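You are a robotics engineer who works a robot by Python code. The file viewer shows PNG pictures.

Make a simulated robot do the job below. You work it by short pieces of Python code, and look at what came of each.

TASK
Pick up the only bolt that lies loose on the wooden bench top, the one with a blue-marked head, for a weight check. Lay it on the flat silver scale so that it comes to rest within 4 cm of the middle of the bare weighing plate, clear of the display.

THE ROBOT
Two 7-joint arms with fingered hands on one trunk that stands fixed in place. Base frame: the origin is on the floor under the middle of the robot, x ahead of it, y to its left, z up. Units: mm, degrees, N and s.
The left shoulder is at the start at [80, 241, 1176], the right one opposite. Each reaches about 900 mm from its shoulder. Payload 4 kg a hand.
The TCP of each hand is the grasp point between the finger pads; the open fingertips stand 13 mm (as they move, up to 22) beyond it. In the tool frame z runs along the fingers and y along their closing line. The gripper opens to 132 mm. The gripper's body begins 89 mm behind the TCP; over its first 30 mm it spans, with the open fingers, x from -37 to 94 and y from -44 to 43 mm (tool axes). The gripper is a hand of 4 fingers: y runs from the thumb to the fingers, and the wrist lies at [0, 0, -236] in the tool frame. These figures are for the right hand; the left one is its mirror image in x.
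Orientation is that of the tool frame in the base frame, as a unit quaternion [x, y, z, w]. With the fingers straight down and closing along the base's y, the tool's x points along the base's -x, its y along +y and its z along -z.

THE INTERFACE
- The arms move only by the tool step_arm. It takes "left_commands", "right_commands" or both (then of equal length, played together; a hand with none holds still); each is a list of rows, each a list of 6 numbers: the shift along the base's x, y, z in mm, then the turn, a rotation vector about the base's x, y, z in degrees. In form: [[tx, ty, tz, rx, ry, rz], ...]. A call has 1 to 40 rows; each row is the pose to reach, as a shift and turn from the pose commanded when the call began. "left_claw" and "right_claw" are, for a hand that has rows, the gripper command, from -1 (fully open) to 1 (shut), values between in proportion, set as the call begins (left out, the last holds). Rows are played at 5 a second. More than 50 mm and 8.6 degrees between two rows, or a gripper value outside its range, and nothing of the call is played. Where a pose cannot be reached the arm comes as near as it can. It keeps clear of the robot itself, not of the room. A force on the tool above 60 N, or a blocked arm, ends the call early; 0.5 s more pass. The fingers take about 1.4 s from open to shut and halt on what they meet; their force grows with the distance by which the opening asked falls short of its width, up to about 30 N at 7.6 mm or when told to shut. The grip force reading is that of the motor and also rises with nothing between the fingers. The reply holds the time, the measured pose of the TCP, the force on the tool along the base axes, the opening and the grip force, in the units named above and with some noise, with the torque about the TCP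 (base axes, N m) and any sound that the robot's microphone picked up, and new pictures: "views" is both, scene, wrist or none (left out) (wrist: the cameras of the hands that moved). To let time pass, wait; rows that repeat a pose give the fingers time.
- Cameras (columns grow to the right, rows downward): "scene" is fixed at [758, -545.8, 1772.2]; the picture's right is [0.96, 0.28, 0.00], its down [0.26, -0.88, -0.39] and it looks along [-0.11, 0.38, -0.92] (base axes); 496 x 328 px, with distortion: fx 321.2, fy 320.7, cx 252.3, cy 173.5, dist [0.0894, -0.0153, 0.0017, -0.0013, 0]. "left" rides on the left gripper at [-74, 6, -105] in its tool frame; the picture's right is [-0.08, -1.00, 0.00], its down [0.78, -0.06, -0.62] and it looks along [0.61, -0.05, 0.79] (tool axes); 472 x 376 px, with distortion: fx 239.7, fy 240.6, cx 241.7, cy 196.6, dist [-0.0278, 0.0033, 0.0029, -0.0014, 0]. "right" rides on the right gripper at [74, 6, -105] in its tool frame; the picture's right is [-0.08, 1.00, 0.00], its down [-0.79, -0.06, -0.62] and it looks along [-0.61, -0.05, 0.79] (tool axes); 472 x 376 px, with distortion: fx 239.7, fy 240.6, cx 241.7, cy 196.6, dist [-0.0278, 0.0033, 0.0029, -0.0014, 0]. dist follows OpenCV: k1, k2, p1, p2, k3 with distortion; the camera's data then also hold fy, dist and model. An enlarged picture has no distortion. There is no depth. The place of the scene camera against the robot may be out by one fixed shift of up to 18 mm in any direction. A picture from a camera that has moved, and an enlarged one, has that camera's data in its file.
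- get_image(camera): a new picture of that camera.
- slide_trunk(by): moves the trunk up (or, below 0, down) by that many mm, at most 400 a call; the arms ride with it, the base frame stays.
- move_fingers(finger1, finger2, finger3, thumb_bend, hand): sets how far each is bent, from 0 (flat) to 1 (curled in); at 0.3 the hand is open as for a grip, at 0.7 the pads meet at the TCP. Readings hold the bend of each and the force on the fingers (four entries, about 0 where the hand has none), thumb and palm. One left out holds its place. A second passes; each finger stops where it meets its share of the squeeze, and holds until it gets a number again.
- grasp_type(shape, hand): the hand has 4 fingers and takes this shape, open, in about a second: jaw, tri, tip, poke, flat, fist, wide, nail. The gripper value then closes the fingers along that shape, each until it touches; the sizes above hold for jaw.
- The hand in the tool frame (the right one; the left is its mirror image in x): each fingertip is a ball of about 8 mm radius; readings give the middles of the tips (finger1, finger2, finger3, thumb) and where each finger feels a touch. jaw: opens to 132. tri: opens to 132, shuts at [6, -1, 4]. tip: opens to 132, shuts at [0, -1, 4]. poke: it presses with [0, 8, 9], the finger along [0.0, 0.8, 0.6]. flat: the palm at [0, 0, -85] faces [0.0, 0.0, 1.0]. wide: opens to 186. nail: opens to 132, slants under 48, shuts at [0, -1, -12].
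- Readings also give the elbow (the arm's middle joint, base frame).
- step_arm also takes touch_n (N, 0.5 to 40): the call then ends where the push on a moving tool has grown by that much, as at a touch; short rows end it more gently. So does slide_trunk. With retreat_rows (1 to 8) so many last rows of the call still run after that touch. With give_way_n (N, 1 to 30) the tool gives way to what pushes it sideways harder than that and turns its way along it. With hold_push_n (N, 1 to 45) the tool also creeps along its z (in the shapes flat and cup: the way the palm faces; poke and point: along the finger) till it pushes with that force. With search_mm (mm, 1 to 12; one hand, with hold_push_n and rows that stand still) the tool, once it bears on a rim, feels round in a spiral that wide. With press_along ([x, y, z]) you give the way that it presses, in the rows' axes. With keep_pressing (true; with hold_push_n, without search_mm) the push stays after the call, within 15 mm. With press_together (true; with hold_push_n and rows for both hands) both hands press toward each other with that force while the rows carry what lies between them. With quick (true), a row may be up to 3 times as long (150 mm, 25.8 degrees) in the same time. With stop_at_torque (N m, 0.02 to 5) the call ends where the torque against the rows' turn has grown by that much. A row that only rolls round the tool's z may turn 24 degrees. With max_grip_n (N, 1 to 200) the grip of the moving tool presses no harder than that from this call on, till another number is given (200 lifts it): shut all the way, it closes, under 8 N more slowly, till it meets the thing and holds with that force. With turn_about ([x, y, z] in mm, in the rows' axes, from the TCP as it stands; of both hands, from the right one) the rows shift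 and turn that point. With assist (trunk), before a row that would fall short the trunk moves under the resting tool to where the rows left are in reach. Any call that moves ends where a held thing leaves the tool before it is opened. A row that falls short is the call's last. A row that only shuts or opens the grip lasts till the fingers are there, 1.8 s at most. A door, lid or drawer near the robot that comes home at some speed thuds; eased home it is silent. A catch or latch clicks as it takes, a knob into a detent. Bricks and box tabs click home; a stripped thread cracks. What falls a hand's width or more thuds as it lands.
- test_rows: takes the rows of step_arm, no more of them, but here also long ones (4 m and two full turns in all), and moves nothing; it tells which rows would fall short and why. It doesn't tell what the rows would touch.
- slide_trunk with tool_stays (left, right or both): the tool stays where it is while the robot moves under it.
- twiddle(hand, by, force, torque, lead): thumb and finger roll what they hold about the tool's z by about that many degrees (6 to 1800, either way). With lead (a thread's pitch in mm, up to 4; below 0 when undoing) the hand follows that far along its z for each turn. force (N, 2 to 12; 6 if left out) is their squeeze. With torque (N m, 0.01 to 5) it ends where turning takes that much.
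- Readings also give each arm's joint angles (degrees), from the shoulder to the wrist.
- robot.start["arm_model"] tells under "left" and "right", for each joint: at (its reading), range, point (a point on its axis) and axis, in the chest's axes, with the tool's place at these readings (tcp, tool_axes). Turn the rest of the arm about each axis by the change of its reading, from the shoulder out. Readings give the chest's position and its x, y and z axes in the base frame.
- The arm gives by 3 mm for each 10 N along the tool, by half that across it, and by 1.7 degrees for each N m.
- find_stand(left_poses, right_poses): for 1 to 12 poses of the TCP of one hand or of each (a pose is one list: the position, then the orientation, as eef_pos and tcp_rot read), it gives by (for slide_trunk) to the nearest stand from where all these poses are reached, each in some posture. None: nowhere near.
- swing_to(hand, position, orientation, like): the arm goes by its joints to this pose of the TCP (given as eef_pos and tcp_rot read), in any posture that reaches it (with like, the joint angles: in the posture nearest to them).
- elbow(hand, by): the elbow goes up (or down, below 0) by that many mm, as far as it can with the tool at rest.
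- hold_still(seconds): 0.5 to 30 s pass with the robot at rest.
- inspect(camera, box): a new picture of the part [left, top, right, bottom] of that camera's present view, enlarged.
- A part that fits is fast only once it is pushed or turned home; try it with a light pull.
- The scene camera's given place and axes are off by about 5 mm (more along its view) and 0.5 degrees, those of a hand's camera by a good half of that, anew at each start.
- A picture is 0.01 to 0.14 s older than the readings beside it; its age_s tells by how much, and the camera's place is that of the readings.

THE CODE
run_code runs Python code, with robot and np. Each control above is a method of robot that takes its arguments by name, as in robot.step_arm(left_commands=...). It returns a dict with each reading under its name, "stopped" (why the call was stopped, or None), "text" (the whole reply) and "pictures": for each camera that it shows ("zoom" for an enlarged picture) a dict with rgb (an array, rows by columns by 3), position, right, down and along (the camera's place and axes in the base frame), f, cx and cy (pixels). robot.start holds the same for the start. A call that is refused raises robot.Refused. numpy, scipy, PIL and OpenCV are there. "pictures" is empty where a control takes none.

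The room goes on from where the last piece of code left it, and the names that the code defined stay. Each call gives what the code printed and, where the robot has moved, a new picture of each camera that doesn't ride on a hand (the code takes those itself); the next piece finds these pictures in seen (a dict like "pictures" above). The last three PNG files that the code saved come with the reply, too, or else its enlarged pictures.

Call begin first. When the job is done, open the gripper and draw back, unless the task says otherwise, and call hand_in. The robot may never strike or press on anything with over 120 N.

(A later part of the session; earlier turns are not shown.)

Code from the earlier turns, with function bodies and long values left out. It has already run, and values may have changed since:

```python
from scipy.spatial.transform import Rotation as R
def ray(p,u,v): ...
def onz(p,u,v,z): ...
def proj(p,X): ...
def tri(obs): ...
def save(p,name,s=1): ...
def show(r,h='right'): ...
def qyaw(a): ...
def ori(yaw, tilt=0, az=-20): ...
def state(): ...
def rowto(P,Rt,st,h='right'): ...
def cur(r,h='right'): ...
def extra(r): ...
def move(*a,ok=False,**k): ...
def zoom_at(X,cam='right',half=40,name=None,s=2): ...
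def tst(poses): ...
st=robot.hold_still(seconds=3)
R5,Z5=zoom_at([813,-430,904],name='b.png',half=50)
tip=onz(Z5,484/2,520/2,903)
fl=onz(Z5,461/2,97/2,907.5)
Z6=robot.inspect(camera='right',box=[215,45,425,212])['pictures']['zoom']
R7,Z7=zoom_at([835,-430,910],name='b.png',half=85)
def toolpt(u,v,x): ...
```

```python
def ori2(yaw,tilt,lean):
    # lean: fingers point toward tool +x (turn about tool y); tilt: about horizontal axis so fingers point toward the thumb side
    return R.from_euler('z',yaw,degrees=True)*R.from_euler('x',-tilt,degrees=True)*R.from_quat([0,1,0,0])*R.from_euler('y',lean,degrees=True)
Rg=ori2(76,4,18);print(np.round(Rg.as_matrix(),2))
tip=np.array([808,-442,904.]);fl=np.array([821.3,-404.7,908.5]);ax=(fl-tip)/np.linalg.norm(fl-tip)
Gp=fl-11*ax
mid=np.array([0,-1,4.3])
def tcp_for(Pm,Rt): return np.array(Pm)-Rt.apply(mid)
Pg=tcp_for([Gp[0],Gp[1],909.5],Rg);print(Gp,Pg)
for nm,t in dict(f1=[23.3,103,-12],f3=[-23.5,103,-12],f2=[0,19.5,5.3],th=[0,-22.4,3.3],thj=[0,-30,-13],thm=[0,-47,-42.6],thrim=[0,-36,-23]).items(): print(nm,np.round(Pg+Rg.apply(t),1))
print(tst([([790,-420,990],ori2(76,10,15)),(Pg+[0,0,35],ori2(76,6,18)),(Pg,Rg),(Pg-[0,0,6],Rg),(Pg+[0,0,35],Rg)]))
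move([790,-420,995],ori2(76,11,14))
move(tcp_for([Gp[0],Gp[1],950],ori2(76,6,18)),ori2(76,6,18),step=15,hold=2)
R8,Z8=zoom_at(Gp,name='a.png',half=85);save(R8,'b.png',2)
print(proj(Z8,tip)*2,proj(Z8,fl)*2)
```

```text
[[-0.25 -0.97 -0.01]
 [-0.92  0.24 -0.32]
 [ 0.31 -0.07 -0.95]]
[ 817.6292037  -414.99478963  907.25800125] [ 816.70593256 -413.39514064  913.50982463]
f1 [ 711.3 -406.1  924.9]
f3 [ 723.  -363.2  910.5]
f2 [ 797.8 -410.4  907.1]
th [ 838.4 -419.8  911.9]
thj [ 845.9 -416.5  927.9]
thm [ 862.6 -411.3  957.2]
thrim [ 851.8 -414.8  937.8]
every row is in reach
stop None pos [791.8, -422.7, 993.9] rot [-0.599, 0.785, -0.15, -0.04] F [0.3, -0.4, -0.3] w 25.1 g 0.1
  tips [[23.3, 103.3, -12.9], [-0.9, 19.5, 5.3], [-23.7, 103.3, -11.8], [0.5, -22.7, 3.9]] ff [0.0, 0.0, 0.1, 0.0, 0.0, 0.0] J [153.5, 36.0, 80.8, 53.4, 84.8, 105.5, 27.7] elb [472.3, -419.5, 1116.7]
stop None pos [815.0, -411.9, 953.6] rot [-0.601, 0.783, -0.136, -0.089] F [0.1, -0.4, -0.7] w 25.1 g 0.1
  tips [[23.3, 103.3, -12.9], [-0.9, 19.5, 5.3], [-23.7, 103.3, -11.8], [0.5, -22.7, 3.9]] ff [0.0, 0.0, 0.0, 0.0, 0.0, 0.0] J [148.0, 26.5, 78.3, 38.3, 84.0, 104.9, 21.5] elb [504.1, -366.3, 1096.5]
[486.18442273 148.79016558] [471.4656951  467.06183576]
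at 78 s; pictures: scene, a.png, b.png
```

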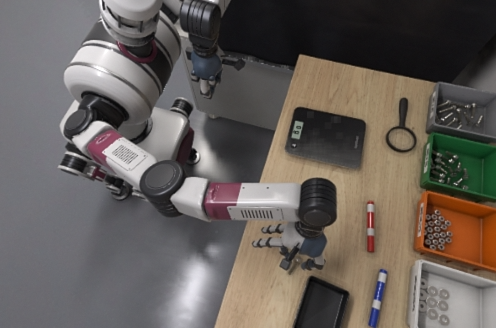

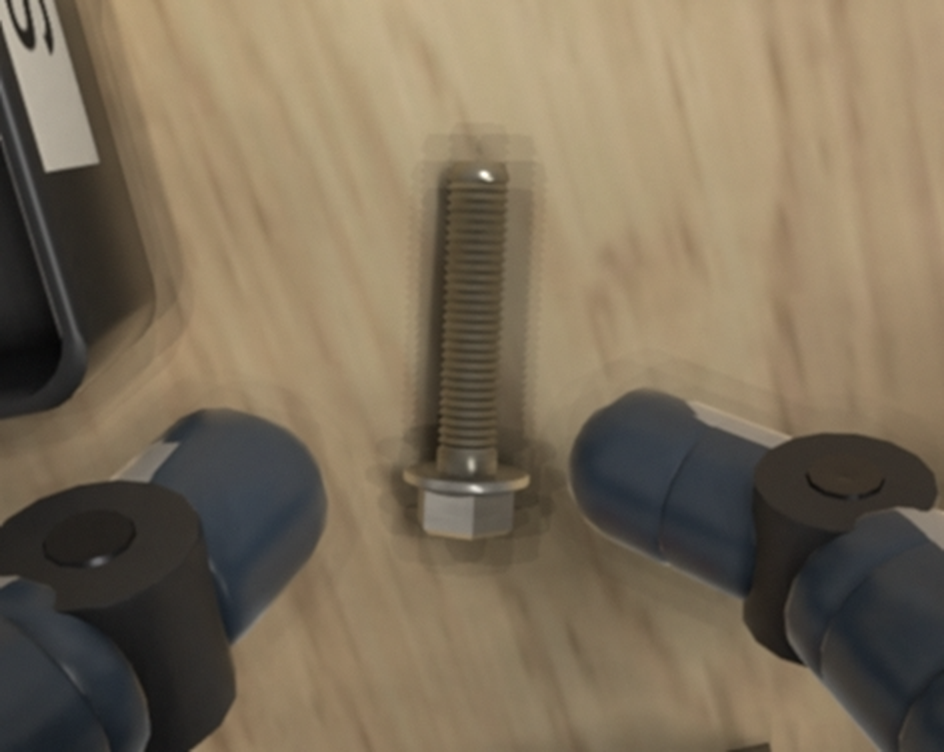

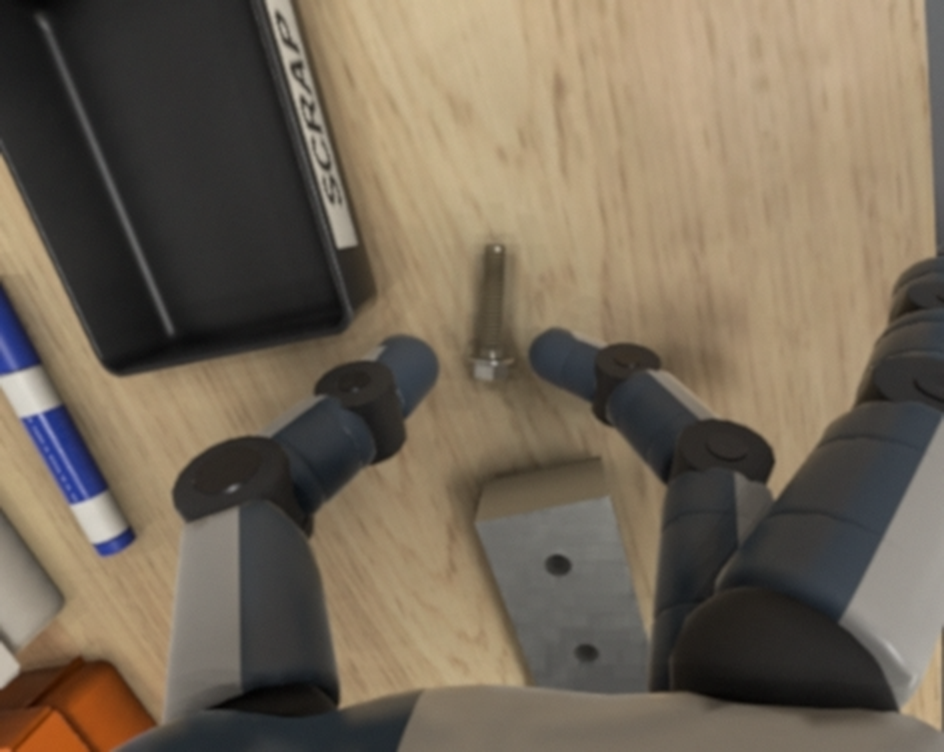

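```python
tip=onz(Z8,477/2,170/2,903.5);fl=onz(Z8,467/2,478/2,908);print(tip,fl)
ax=(fl-tip)/np.linalg.norm(fl-tip);Gp=fl-11*ax
Rg=ori2(75,3,16);Pg=tcp_for([Gp[0],Gp[1],909.5],Rg)
print(tst([(Pg+[0,0,15],ori2(75,4,16)),(Pg,Rg),(Pg-[0,0,6],Rg)]))
move(Pg+[0,0,12],Rg,step=8,hold=2,touch_n=4)
R9,Z9=zoom_at(Gp,name='a.png',half=85)
print(proj(Z9,tip)*2,proj(Z9,fl)*2)
```

```text
[ 809.90135582 -439.93952498  903.5       ] [ 822.40804708 -403.32353024  908.        ]
every row is in reach
stop None pos [819.3, -411.9, 926.9] rot [-0.6, 0.787, -0.104, -0.098] F [0.6, -0.8, 0.2] w 25.1 g 0.1
  tips [[23.3, 103.3, -12.9], [-0.9, 19.5, 5.3], [-23.7, 103.3, -11.8], [0.5, -22.7, 3.9]] ff [0.1, 0.0, 0.0, 0.0, 0.0, 0.0] J [144.9, 23.7, 78.5, 30.7, 85.4, 104.8, 18.2] elb [516.9, -355.3, 1082.9]
[471.73402158 121.13193992] [470.41964744 477.99450277]
at 79 s; pictures: scene, a.png
```

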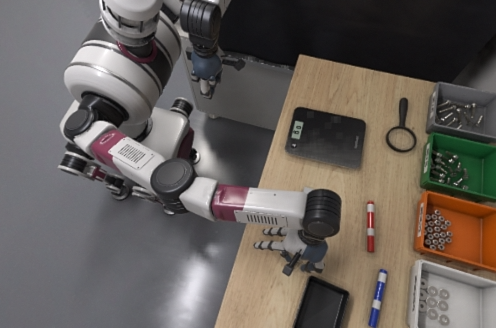

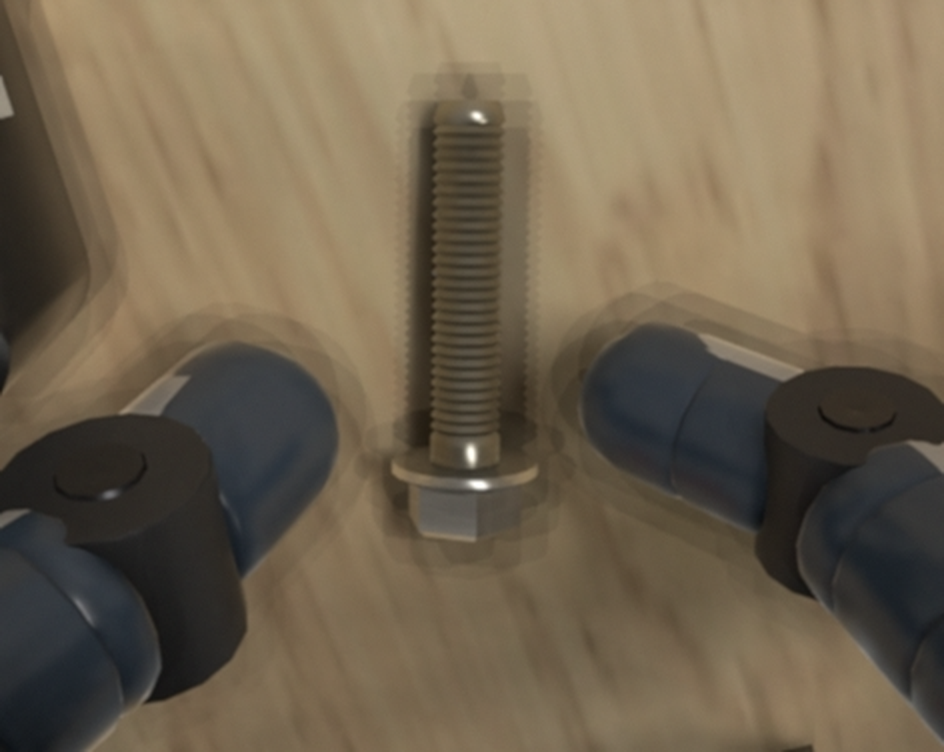

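```python
p,_=cur(st)
move([Pg[0]+0.3,Pg[1]-0.5,p[2]-21],Rg,step=1.5,hold=1,touch_n=2.5,ok=True)
print(st['text'])
p,Rr=cur(st)
print([np.round(p+Rr.apply(t),1) for t in st['right_fingertips']])
R9,Z9=zoom_at(Gp,name='a.png',half=85)
```

```text
stop stopped in row 10 (right hand): the force on the tool changed by as much as was asked; the commanded pose now lies on the row's line, as far along as the tool got pos [817.8, -413.8, 916.1] rot [-0.6, 0.787, -0.108, -0.094] F [0.6, -0.1, 1.8] w 25.0 g 0.1
  tips [[23.3, 103.3, -12.9], [-0.9, 19.5, 5.3], [-23.7, 103.3, -11.8], [0.5, -22.7, 3.9]] ff [0.1, 1.4, 0.0, 0.0, 0.1, 0.1] J [144.4, 26.2, 78.7, 35.6, 85.6, 103.7, 20.9] elb [511.9, -363.0, 1076.1]
  !! right_touch: [-, [-4.4, 18.8, 14.6], -, -]
  !! stopped in row 10 (right hand): the force on the tool changed by as much as was asked; the commanded pose now lies on the row's line, as far along as the tool got
clock: 82.0
left_eef_pos: [467.0, -22.2, 999.8]
left_tcp_rot: [0.001, 1.0, 0.0, -0.011]
left_contact_force: [-0.3, -0.2, 0.2]
left_torque: [0.0, -0.01, -0.01]
left_gripper_width: 0.2
left_grip_force: 0.1
left_shape: fist
left_bend: [1.0, 0.74, 1.0, 0.38]
left_finger forces: [0.0, 0.1, 0.0, 0.0, 0.0, 0.0]
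left_fingertips: [[-22.6, -39.0, -97.9], [-0.2, -4.7, 6.4], [23.1, -40.8, -102.6], [0.0, -13.2, -0.1]]
left_joint angles: [166.7, 14.1, 93.2, 104.7, 131.7, 92.0, 2.5]
left_elbow: [462.6, 296.3, 1207.3]
right_eef_pos: [817.8, -413.8, 916.1]
right_tcp_rot: [-0.6, 0.787, -0.108, -0.094]
right_contact_force: [0.6, -0.1, 1.8]
right_torque: [0.0, 0.03, 0.0]
right_gripper_width: 25.0
right_grip_force: 0.1
right_shape: tip
right_bend: [0.01, 0.63, 0.01, 0.62]
right_finger forces: [0.1, 1.4, 0.0, 0.0, 0.1, 0.1]
right_fingertips: [[23.3, 103.3, -12.9], [-0.9, 19.5, 5.3], [-23.7, 103.3, -11.8], [0.5, -22.7, 3.9]]
right_touch: [-, [-4.4, 18.8, 14.6], -, -]
right_joint angles: [144.4, 26.2, 78.7, 35.6, 85.6, 103.7, 20.9]
right_elbow: [511.9, -363.0, 1076.1]
right joints allow a turn about the tool's z of: [150.0, -190.0]
trunk travel left (down, up): [-12.0, 339.0]
chest position: [186.2, 0.2, 1001.2]
chest axes: [[0.798, 0.0, -0.6026], [0.0, 1.0, -0.0001], [0.6026, 0.0, 0.798]]
stops so far: 2
stopped in row 10 (right hand): the force on the tool changed by as much as was asked; the commanded pose now lies on the row's line, as far along as the tool got
[array([ 712.3, -405.2,  929. ]), array([ 799.1, -409.5,  909.7]), array([ 724.6, -362.1,  914.9]), array([ 839.5, -421.2,  913.8])]
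at 82 s; pictures: scene, a.png
```

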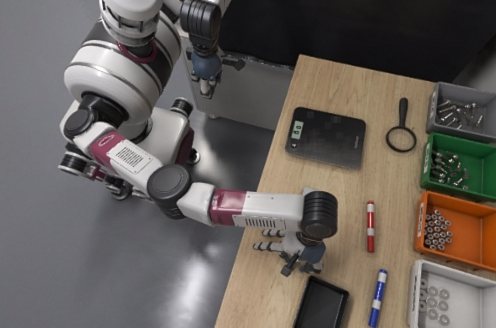

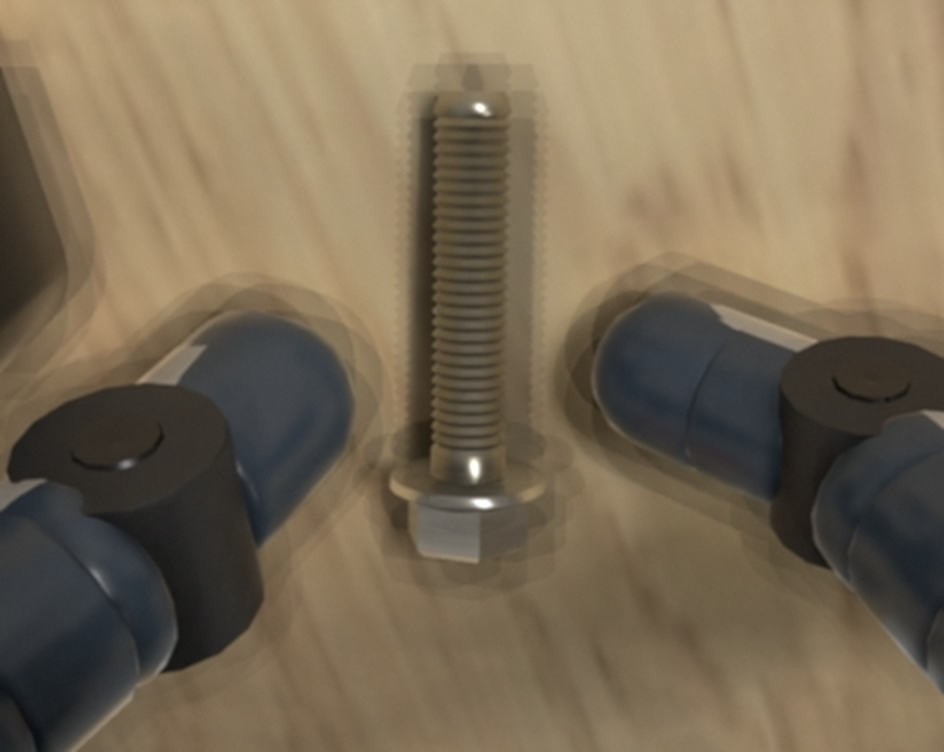

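```python
st=robot.step_arm(right_commands=[[0]*6]*10,right_claw=1,max_grip_n=6);show(st);extra(st)
R9,Z9=zoom_at(Gp,name='a.png',half=85)
```

```text
stop None pos [818.0, -413.9, 916.9] rot [-0.6, 0.787, -0.108, -0.094] F [-0.1, -0.2, 1.5] w 1.6 g 5.2
  tips [[22.2, 84.8, -0.2], [0.2, 7.9, 4.1], [-22.8, 93.0, -3.8], [-0.1, -10.5, 2.7]] ff [0.0, 4.1, 0.0, 0.0, 4.3, 0.1] J [144.4, 26.1, 78.7, 35.3, 85.5, 103.7, 20.7] elb [513.6, -367.0, 1077.2]
  !! right_touch: [-, [-0.5, 2.6, 7.8], -, [-1.5, -4.1, 7.7]]
at 85 s; pictures: scene, a.png
```

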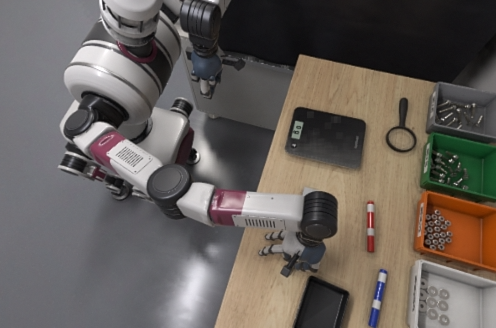

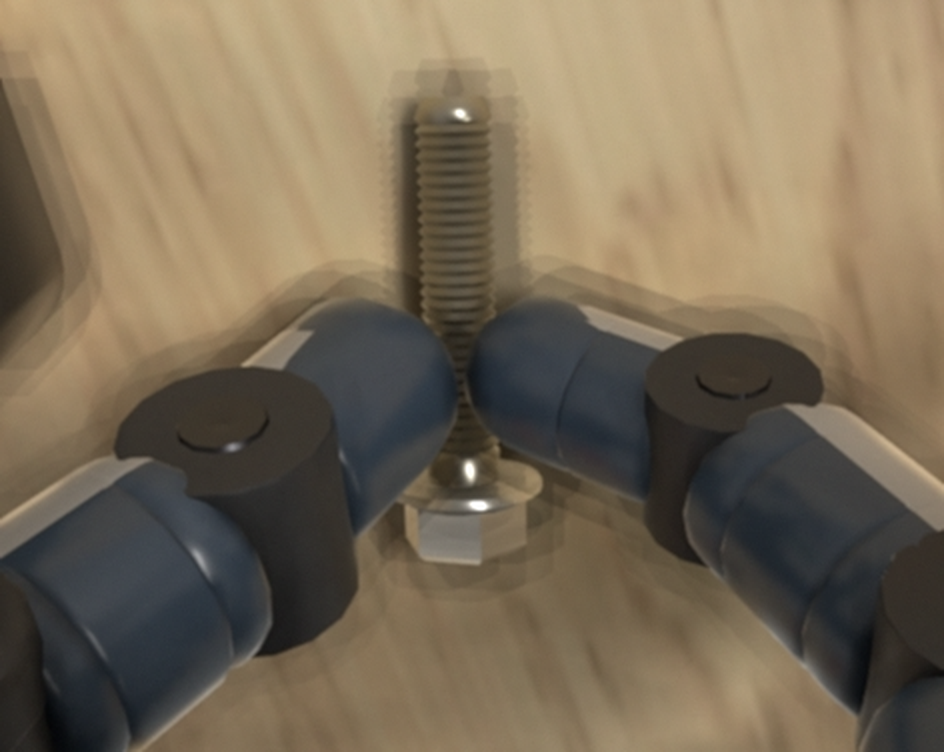

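```python
for P in ([818,-415,897],[805,-412,897],[790,-412,897],[775,-412,897]):
    for dz in (0,30):
        print(P,dz,tst([([P[0]-20,P[1],930],ori2(80,8,5)),(np.array(P)+[0,0,dz],ori2(80,0,0))])[:110])
```

```text
[818, -415, 897] 0 every row is in reach
[818, -415, 897] 30 every row is in reach
[805, -412, 897] 0 every row is in reach
[805, -412, 897] 30 every row is in reach
[790, -412, 897] 0 every row is in reach
[790, -412, 897] 30 every row is in reach
[775, -412, 897] 0 every row is in reach
[775, -412, 897] 30 every row is in reach
at 85 s; pictures: scene
```

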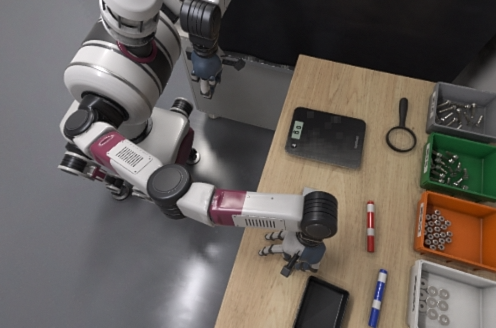

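```python
p,Rr=cur(st)
d=np.array([-35,7,0.])
rows=[list(d*i/12)+[0,0,0] for i in range(1,13)];rows+=[rows[-1]]*2
st=robot.step_arm(right_commands=rows,touch_n=6);show(st);extra(st)
R9,Z9=zoom_at(Gp+d,name='a.png',half=85)
```

```text
stop None pos [783.2, -407.1, 917.0] rot [-0.6, 0.787, -0.107, -0.093] F [0.3, -0.5, 0.8] w 1.4 g 4.8
  tips [[22.2, 84.8, -0.2], [0.2, 7.9, 4.1], [-22.8, 93.0, -3.8], [-0.1, -10.5, 2.7]] ff [0.1, 3.3, 0.0, 0.1, 3.8, 0.0] J [146.8, 35.6, 79.4, 55.5, 87.0, 105.9, 31.4] elb [481.0, -417.7, 1084.7]
  !! right_touch: [-, [-1.1, 1.7, 8.1], -, [-2.4, -3.4, 7.2]]
at 88 s; pictures: scene, a.png
```

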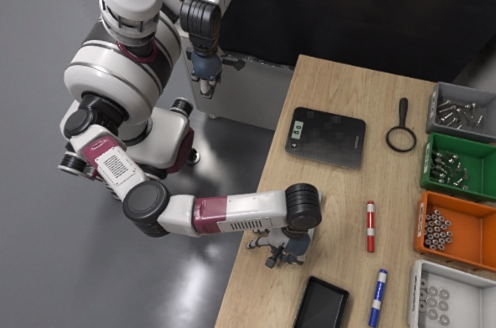

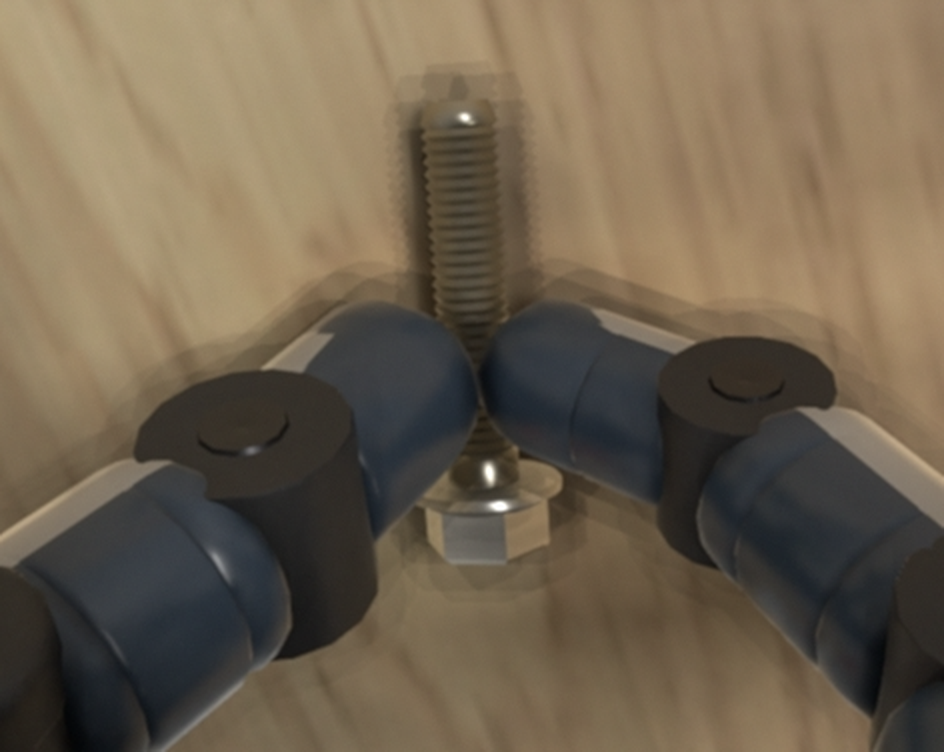

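```python
st=robot.step_arm(right_commands=[[0]*6]*6,right_claw=0.82);show(st);extra(st)
_,Za=zoom_at(Gp+d,name='a.png',half=85)
st=robot.step_arm(right_commands=[[0]*6]*6,right_claw=0.66);show(st);extra(st)
p,Rr=cur(st)
move(p+[0,0,25],step=6,hold=2)
Rb,Zb2=zoom_at(Gp+d,name='b.png',half=85)
st=robot.grasp_type(shape='nail',hand='right') if False else st
```

```text
stop None pos [783.2, -407.2, 916.7] rot [-0.6, 0.787, -0.108, -0.094] F [-0.6, -0.2, 0.3] w 10.8 g 0.0
  tips [[22.8, 102.8, -12.0], [-0.1, 13.7, 4.3], [-22.4, 99.5, -8.5], [0.2, -15.2, 4.3]] ff [0.0, 0.1, 0.1, 0.1, 0.1, 0.1] J [146.7, 35.6, 79.4, 55.4, 87.0, 105.9, 31.4] elb [481.0, -417.7, 1084.7]
stop None pos [783.2, -407.2, 916.7] rot [-0.6, 0.787, -0.108, -0.094] F [-0.3, -0.9, 0.7] w 22.1 g 0.1
  tips [[22.8, 102.8, -12.0], [0.9, 19.8, 5.0], [-22.4, 99.5, -8.5], [0.1, -20.3, 3.8]] ff [0.0, 0.0, 0.0, 0.1, 0.0, 0.0] J [146.7, 35.6, 79.4, 55.4, 87.0, 105.9, 31.4] elb [481.0, -417.7, 1084.7]
stop None pos [783.1, -406.8, 942.1] rot [-0.6, 0.787, -0.107, -0.093] F [0.8, 0.8, -0.1] w 22.1 g 0.0
  tips [[22.8, 102.8, -12.0], [0.9, 19.8, 5.0], [-22.4, 99.5, -8.5], [0.1, -20.3, 3.8]] ff [0.0, 0.1, 0.0, 0.0, 0.1, 0.1] J [148.6, 33.7, 79.4, 51.7, 87.2, 107.7, 29.0] elb [485.8, -406.8, 1096.5]
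at 94 s; pictures: scene, a.png, b.png
```

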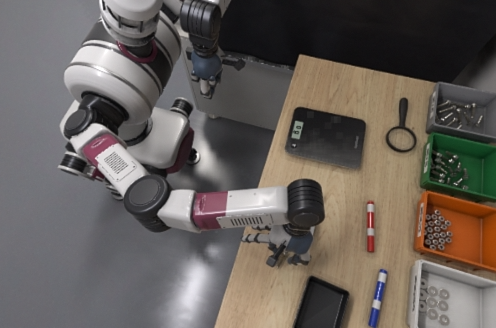

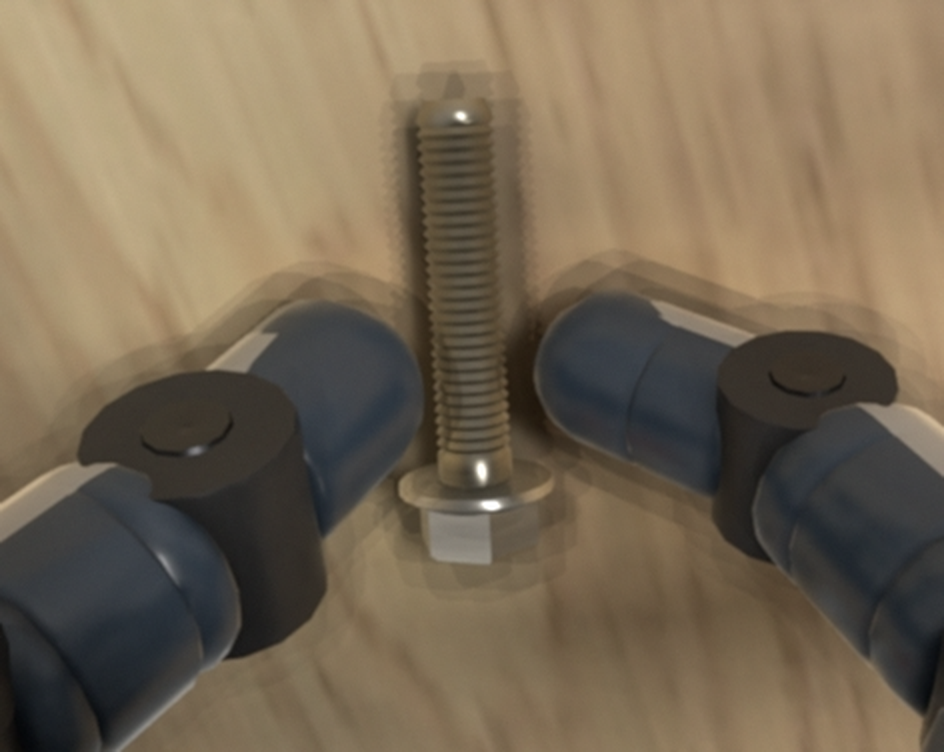

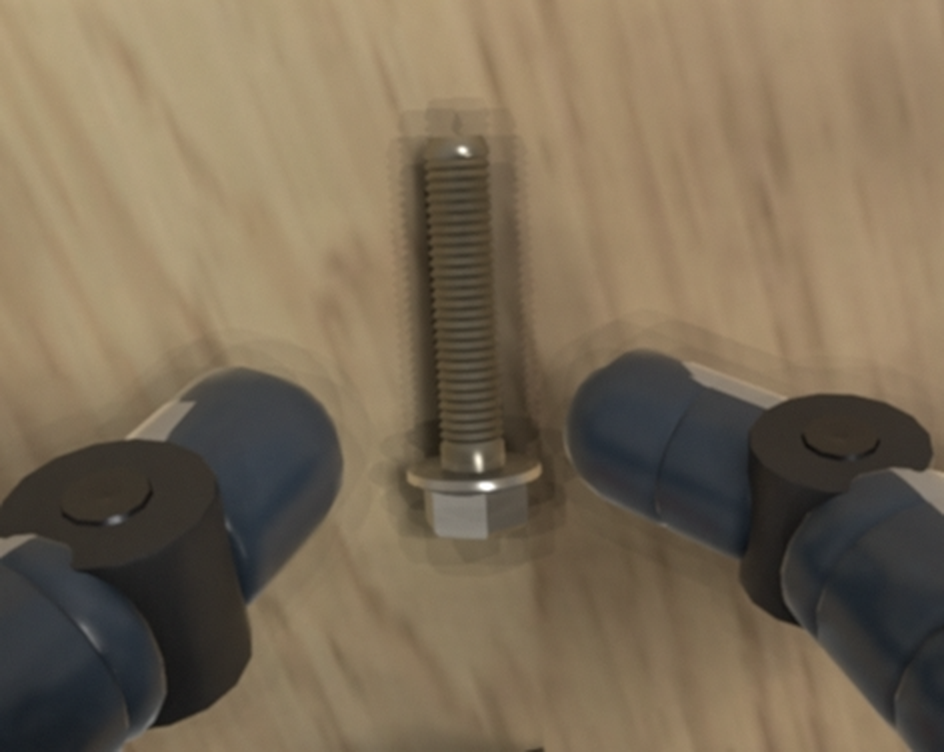

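```python
tip=onz(Zb2,456/2,145/2,904.5);fl=onz(Zb2,474/2,470/2,909);print(tip,fl,np.linalg.norm(fl-tip),np.degrees(np.arctan2(*(fl-tip)[[1,0]])))
move([778,-408,975],ori2(75,3,0),step=15)
st=robot.grasp_type(shape='nail',hand='right');extra(st)
st=robot.step_arm(right_commands=[[0]*6]*8,right_claw=0.68);show(st)
ax=(fl-tip)/np.linalg.norm(fl-tip);Gp=fl-11*ax
yaw=np.degrees(np.arctan2(ax[1],ax[0]))
Rg=ori2(yaw,0,0)
move([Gp[0],Gp[1],925],Rg,step=12,hold=2,touch_n=4)
Rc,Zc2=zoom_at(Gp,name='a.png',half=85);save(Rc,'b.png',2)
print(proj(Zc2,tip)*2,proj(Zc2,fl)*2)
```

```text
[ 777.17831925 -433.73596463  904.5       ] [ 787.30601798 -396.73104633  909.        ] 38.62880091899934 74.69380790161004
stop None pos [779.1, -409.4, 973.1] rot [-0.606, 0.795, -0.019, 0.018] F [0.8, -0.7, -0.1] w 22.1 g 0.1
  tips [[22.8, 102.8, -12.0], [0.9, 19.8, 5.0], [-22.4, 99.5, -8.5], [0.1, -20.3, 3.8]] ff [0.0, 0.1, 0.0, 0.0, 0.0, 0.0] J [150.1, 38.1, 86.0, 47.5, 95.5, 107.1, 24.8] elb [468.1, -432.1, 1098.1]
stop None pos [778.9, -409.3, 973.3] rot [-0.606, 0.795, -0.019, 0.017] F [0.0, -0.3, -0.7] w 21.0 g 0.1
  tips [[23.4, 101.0, -11.1], [0.6, 18.1, -11.0], [-22.6, 102.2, -12.5], [-0.1, -19.4, -11.1]] ff [0.0, 0.1, 0.1, 0.0, 0.0, 0.0] J [150.1, 38.0, 86.0, 47.5, 95.5, 107.1, 24.8] elb [468.7, -428.2, 1099.7]
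stop None pos [785.2, -405.0, 925.4] rot [-0.607, 0.795, -0.004, -0.002] F [0.5, -0.7, -0.2] w 21.0 g 0.1
  tips [[23.4, 101.0, -11.1], [0.6, 18.1, -11.0], [-22.6, 102.2, -12.5], [-0.1, -19.4, -11.1]] ff [0.0, 0.0, 0.0, 0.1, 0.1, 0.1] J [145.6, 38.0, 85.0, 47.9, 96.1, 104.6, 25.2] elb [478.8, -428.9, 1075.7]
[451.32746459 125.21559766] [478.51604843 471.94822295]
at 103 s; pictures: scene, a.png, b.png
```

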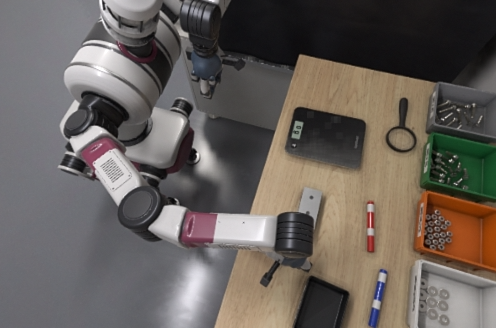

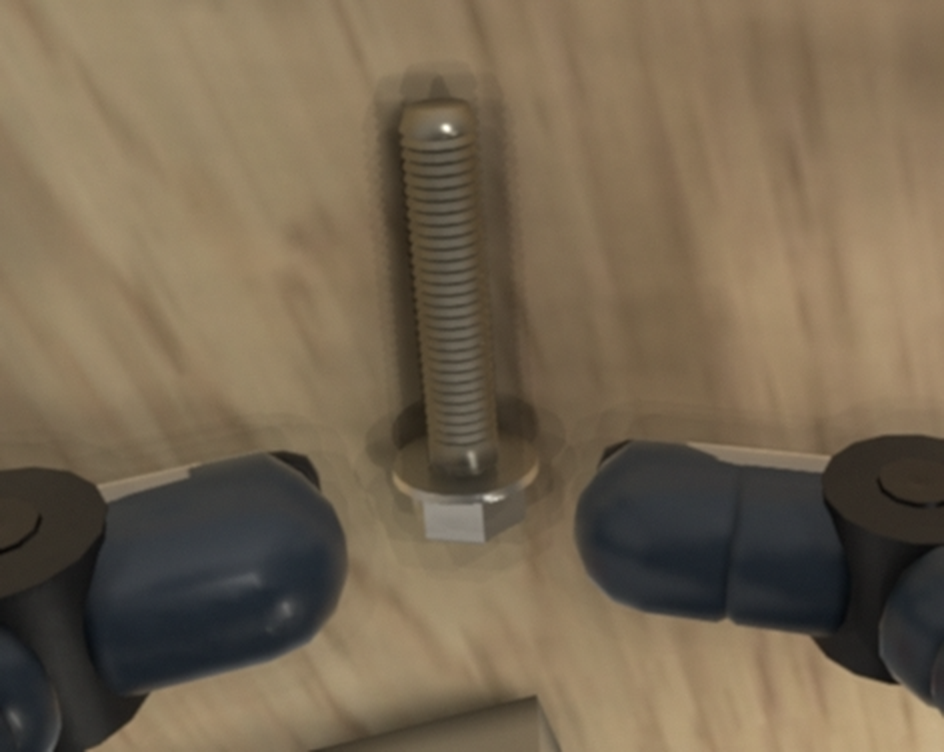

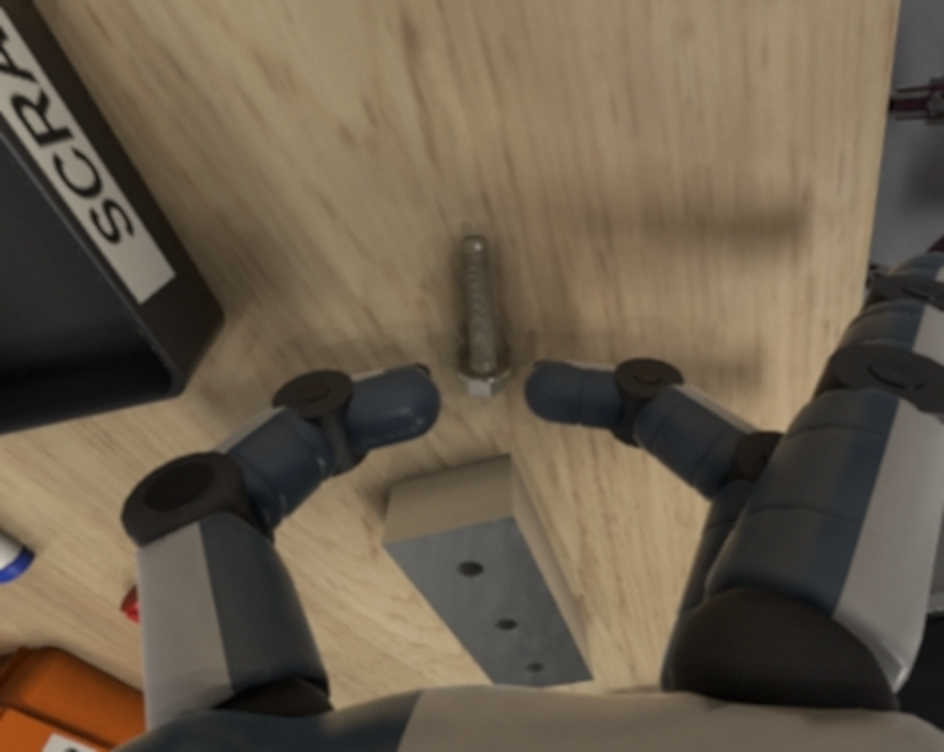

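```python
tip=onz(Zc2,438/2,120/2,904.5);fl=onz(Zc2,466/2,468/2,909);print(tip,fl)
ax=(fl-tip)/np.linalg.norm(fl-tip);Gp=fl-11.5*ax
Pg=np.array([Gp[0],Gp[1],0])-Rg.apply([0,-1,0]);print(Pg)
move([Pg[0],Pg[1],906],Rg,step=5,hold=2,touch_n=4)
p,_=cur(st)
move([p[0]+(Pg[0]-p[0])*1.0,Pg[1],p[2]-14],Rg,step=1.5,hold=1,touch_n=3,ok=True)
Rc,Zc2=zoom_at(Gp,name='a.png',half=85)
```

```text
[ 778.216756   -434.66959333  904.5       ] [ 788.4432949  -397.72279612  909.        ]
[ 784.43193576 -408.46651364    0.        ]
stop None pos [782.7, -408.9, 906.1] rot [-0.608, 0.794, 0.001, 0.0] F [0.1, 0.2, -0.3] w 21.0 g 0.0
  tips [[23.4, 101.0, -11.1], [0.6, 18.1, -11.0], [-22.6, 102.2, -12.5], [-0.1, -19.4, -11.1]] ff [0.0, 0.0, 0.1, 0.0, 0.0, 0.1] J [144.0, 39.6, 84.9, 50.1, 96.4, 102.9, 25.8] elb [473.9, -435.7, 1067.9]
stop stopped in row 9 (right hand): the force on the tool changed by as much as was asked; the commanded pose now lies on the row's line, as far along as the tool got pos [784.4, -408.8, 896.4] rot [-0.608, 0.794, 0.001, 0.0] F [-0.1, 0.0, 1.5] w 20.9 g 0.0
  tips [[23.4, 101.0, -11.1], [0.6, 18.1, -11.0], [-22.6, 102.2, -12.5], [0.8, -20.3, -12.6]] ff [0.0, 0.1, 0.0, 0.0, 1.1, 0.0] J [143.3, 39.9, 84.8, 50.7, 96.4, 101.9, 26.0] elb [475.1, -439.5, 1066.1]
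  !! right_touch: [-, -, -, [-0.7, -20.2, -3.2]]
  !! stopped in row 9 (right hand): the force on the tool changed by as much as was asked; the commanded pose now lies on the row's line, as far along as the tool got
at 106 s; pictures: scene, a.png
```

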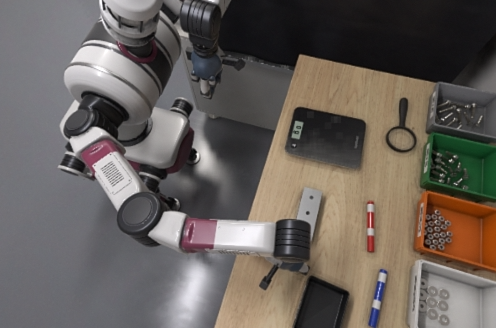

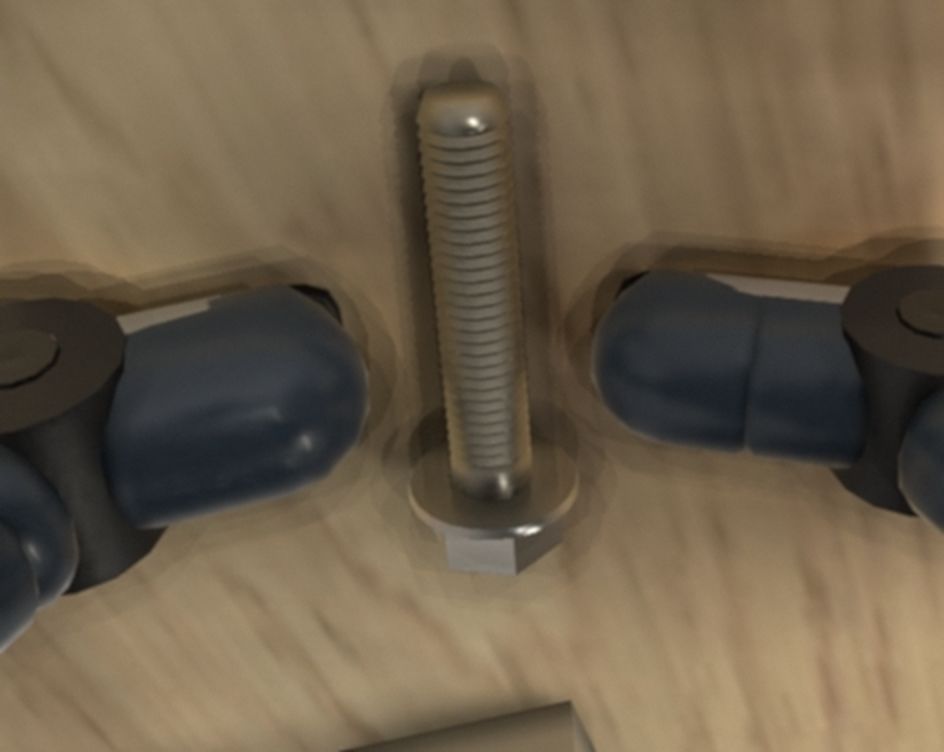

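```python
st=robot.step_arm(right_commands=[[0]*6]*4,hold_push_n=3);show(st);extra(st)
st=robot.step_arm(right_commands=[[0]*6]*10,right_claw=1,max_grip_n=5,hold_push_n=3);show(st);extra(st)
Rc,Zc2=zoom_at(Gp,name='a.png',half=85);save(Rc,'b.png',2)
```

```text
stop None pos [784.4, -409.3, 896.3] rot [-0.608, 0.794, 0.001, 0.001] F [0.5, 0.1, 2.7] w 20.8 g 0.0
  tips [[23.4, 101.0, -11.1], [0.6, 18.1, -11.0], [-22.6, 102.2, -12.5], [0.8, -20.3, -12.6]] ff [0.2, 0.8, 0.0, 0.0, 2.3, 0.0] J [143.3, 39.9, 84.8, 50.6, 96.4, 101.9, 26.0] elb [475.1, -439.5, 1066.1]
  !! right_touch: [-, [-0.5, 16.9, -3.4], -, [-0.3, -19.9, -3.1]]
stop None pos [781.0, -409.1, 899.5] rot [-0.608, 0.794, 0.007, -0.005] F [-2.6, 1.4, 6.0] w 4.6 g 5.3
  tips [[22.5, 95.5, -5.6], [-0.4, 7.5, -12.4], [-23.9, 94.8, -5.8], [0.6, -12.9, -13.3]] ff [2.7, 3.2, 2.7, 0.0, 3.3, 0.0] J [143.3, 39.4, 84.7, 49.5, 96.7, 102.9, 25.4] elb [474.1, -434.4, 1064.8]
  !! right_touch: [[24.1, 95.5, -0.1], [0.0, 1.4, -9.5], [-23.3, 95.1, 0.4], [0.6, -5.5, -11.8]]
at 110 s; pictures: scene, a.png, b.png
```

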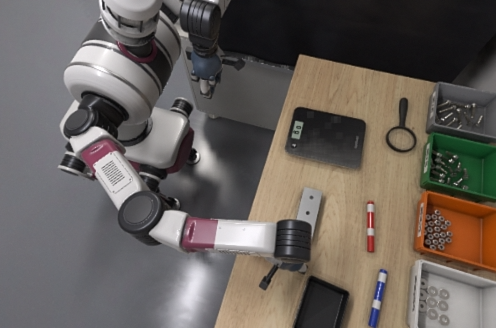

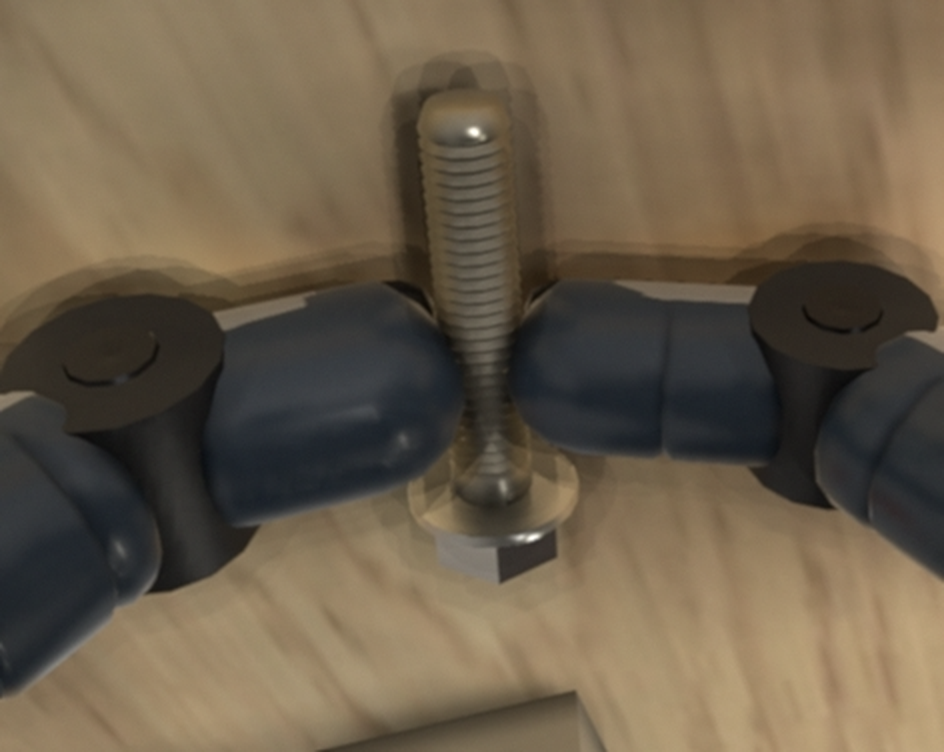

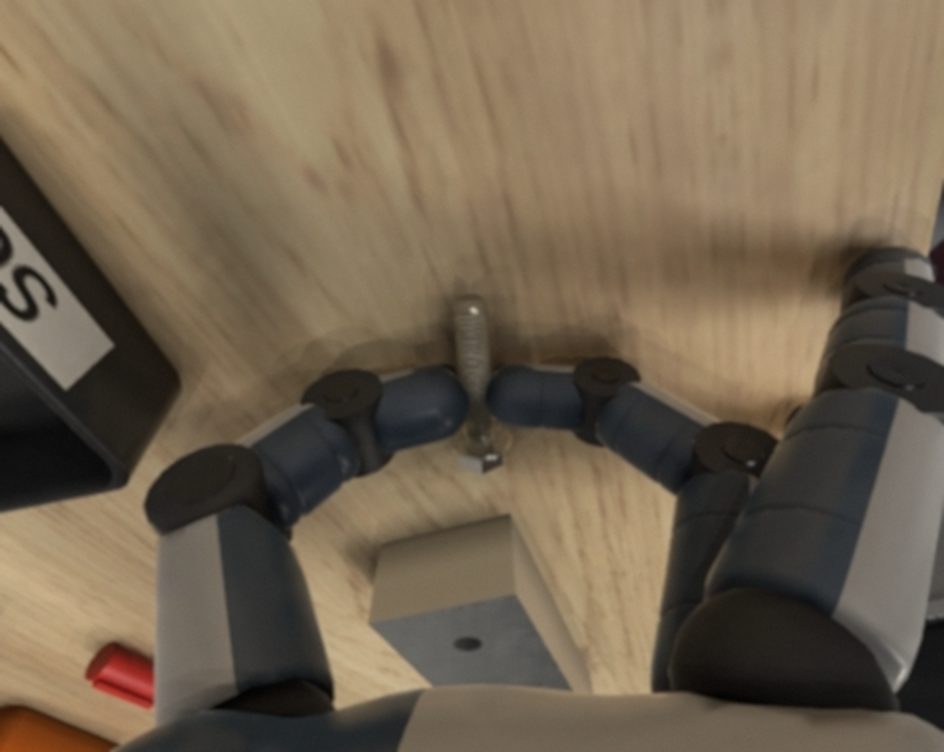

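```python
rows=[[0,0,z,0,0,0] for z in (4,10,18,26,26,26)]
st=robot.step_arm(right_commands=rows);show(st);extra(st)
p,Rr=cur(st)
Rc,Zc2=zoom_at(p+[0,0,10],name='a.png',half=85);save(Rc,'b.png',2)
```

```text
stop None pos [784.9, -411.8, 923.8] rot [-0.607, 0.795, 0.001, 0.0] F [0.3, -0.5, -0.3] w 4.6 g 5.0
  tips [[22.8, 87.5, -1.9], [-0.4, 7.5, -12.4], [-22.9, 84.1, 0.8], [0.6, -12.9, -13.3]] ff [0.1, 3.3, 0.0, 0.1, 3.4, 0.0] J [145.6, 38.2, 84.8, 47.0, 96.5, 104.6, 24.2] elb [473.2, -428.7, 1074.6]
  !! right_touch: [-, [0.6, 1.5, -9.5], -, [0.4, -5.4, -10.7]]
at 111 s; pictures: scene, a.png, b.png
```

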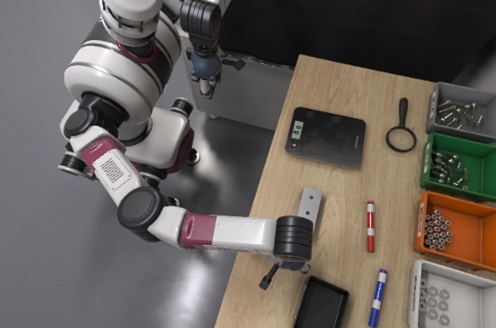

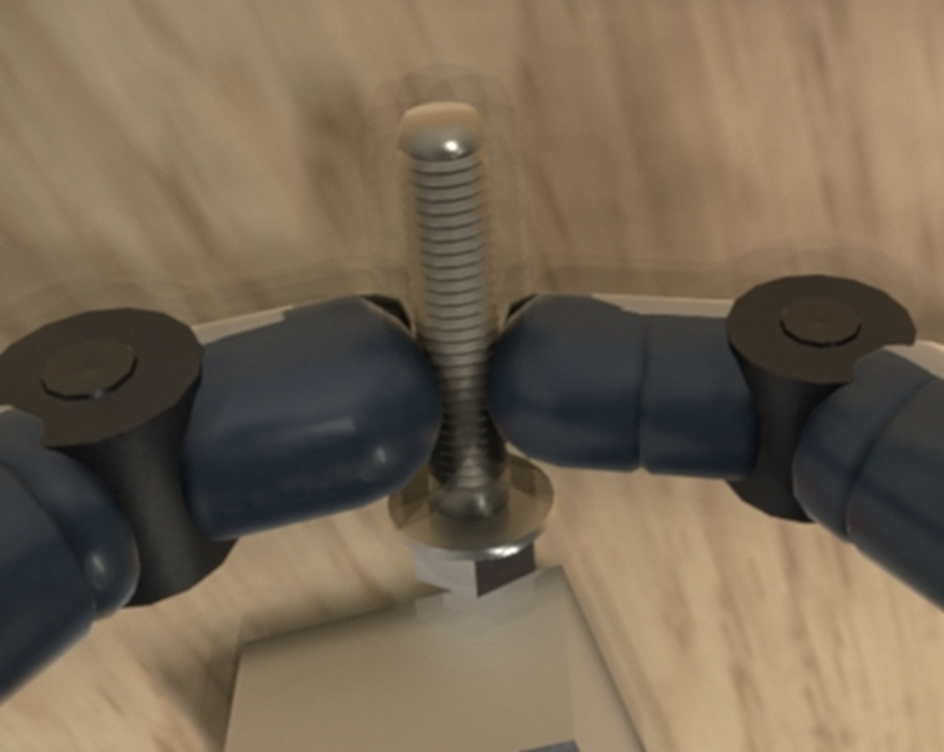

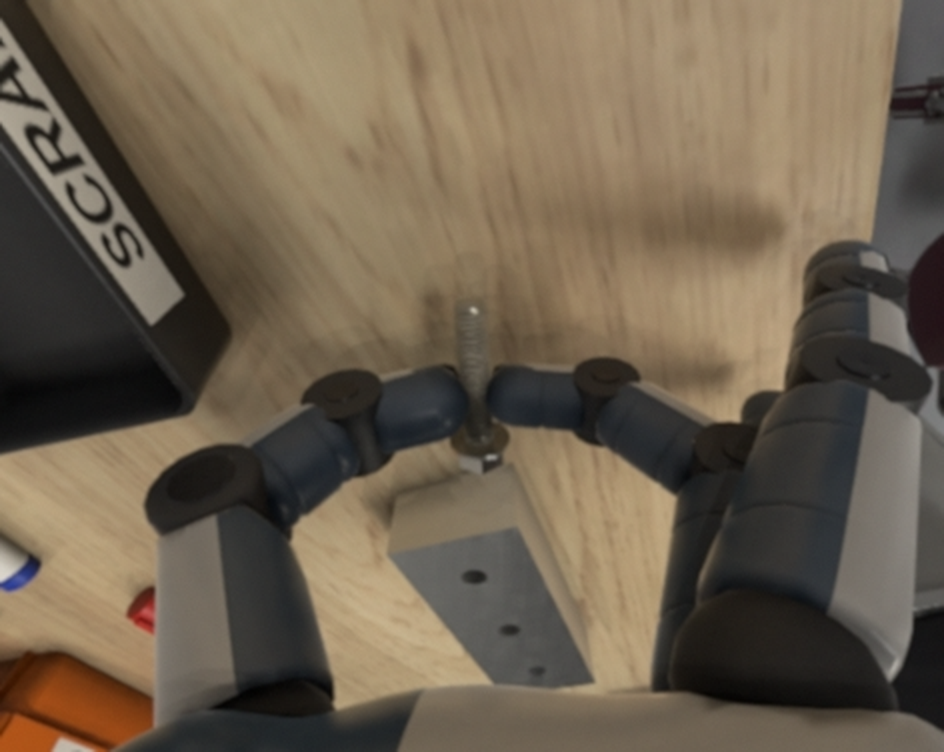

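```python
print(tst([([770,-400,975],ori(75,5)),([770,-300,985],ori(170,10,0)),([790,-100,985],ori(270,14,5)),([835,-20,960],ori(277,13,7)),([840,-20,915],ori(277,10,7))]))
def held():
    assert st['right_finger forces'][1]>2 and st['right_finger forces'][4]>2 and st['right_gripper_width']>3,'grip changed'
move([775,-405,975],ori(75,4),step=12);held()
move([770,-300,985],ori(170,10,0),step=15,astep=6);held()
move([780,-130,990],ori(262,14,5),step=15,astep=6,hold=2);held()
Rd=robot.get_image(camera='right')['pictures']['right'];save(Rd,'a.png',2)
Zs2=robot.inspect(camera='scene',box=[260,85,410,185])['pictures']['zoom'];save(Zs2,'b.png',2)
```

```text
right hand would fall short: row 3, 4, 5 (row 3: joint 1, 7 at its end (1 is at the shoulder); short by 32.0 mm and 42.0 degrees; another posture of the arm reaches the last pose; with assist the robot looks for a place from which the rows are in reach)
stop None pos [773.7, -403.6, 975.8] rot [-0.611, 0.791, -0.027, 0.018] F [0.4, -0.2, -1.0] w 4.6 g 5.0
  tips [[22.8, 87.5, -1.9], [-0.4, 7.5, -12.4], [-23.1, 82.4, 2.6], [0.6, -12.9, -13.3]] ff [0.0, 3.2, 0.0, 0.0, 3.3, 0.0] J [150.9, 39.7, 85.4, 52.3, 96.0, 106.5, 27.3] elb [464.2, -437.8, 1101.6]
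  !! right_touch: [-, [0.2, 1.6, -10.4], -, [0.0, -5.4, -10.8]]
stop None pos [770.5, -298.7, 983.1] rot [0.992, -0.088, 0.086, -0.008] F [0.2, 0.1, 0.4] w 4.6 g 4.9
  tips [[22.8, 87.5, -1.9], [-0.4, 7.5, -12.4], [-23.1, 82.4, 2.6], [0.6, -12.9, -13.3]] ff [0.0, 3.3, 0.0, 0.0, 3.3, 0.1] J [150.7, 39.0, 89.4, 69.5, 97.3, 101.3, -48.7] elb [466.1, -434.1, 1103.4]
  !! right_touch: [-, [0.4, 1.6, -10.2], -, [0.6, -6.3, -11.1]]
stop None pos [779.4, -131.3, 992.0] rot [0.751, 0.65, 0.098, 0.067] F [-0.2, 0.6, -1.1] w 4.6 g 5.1
  tips [[22.8, 87.5, -1.9], [-0.4, 7.5, -12.4], [-23.1, 82.4, 2.6], [0.6, -12.9, -13.3]] ff [0.0, 3.2, 0.0, 0.1, 3.3, 0.0] J [148.3, 22.3, 94.0, 68.4, 95.3, 98.1, -124.7] elb [506.0, -341.1, 1113.8]
  !! right_touch: [-, [-0.3, 2.5, -10.1], -, [-0.1, -6.5, -10.8]]
at 120 s; pictures: scene, a.png, b.png
```

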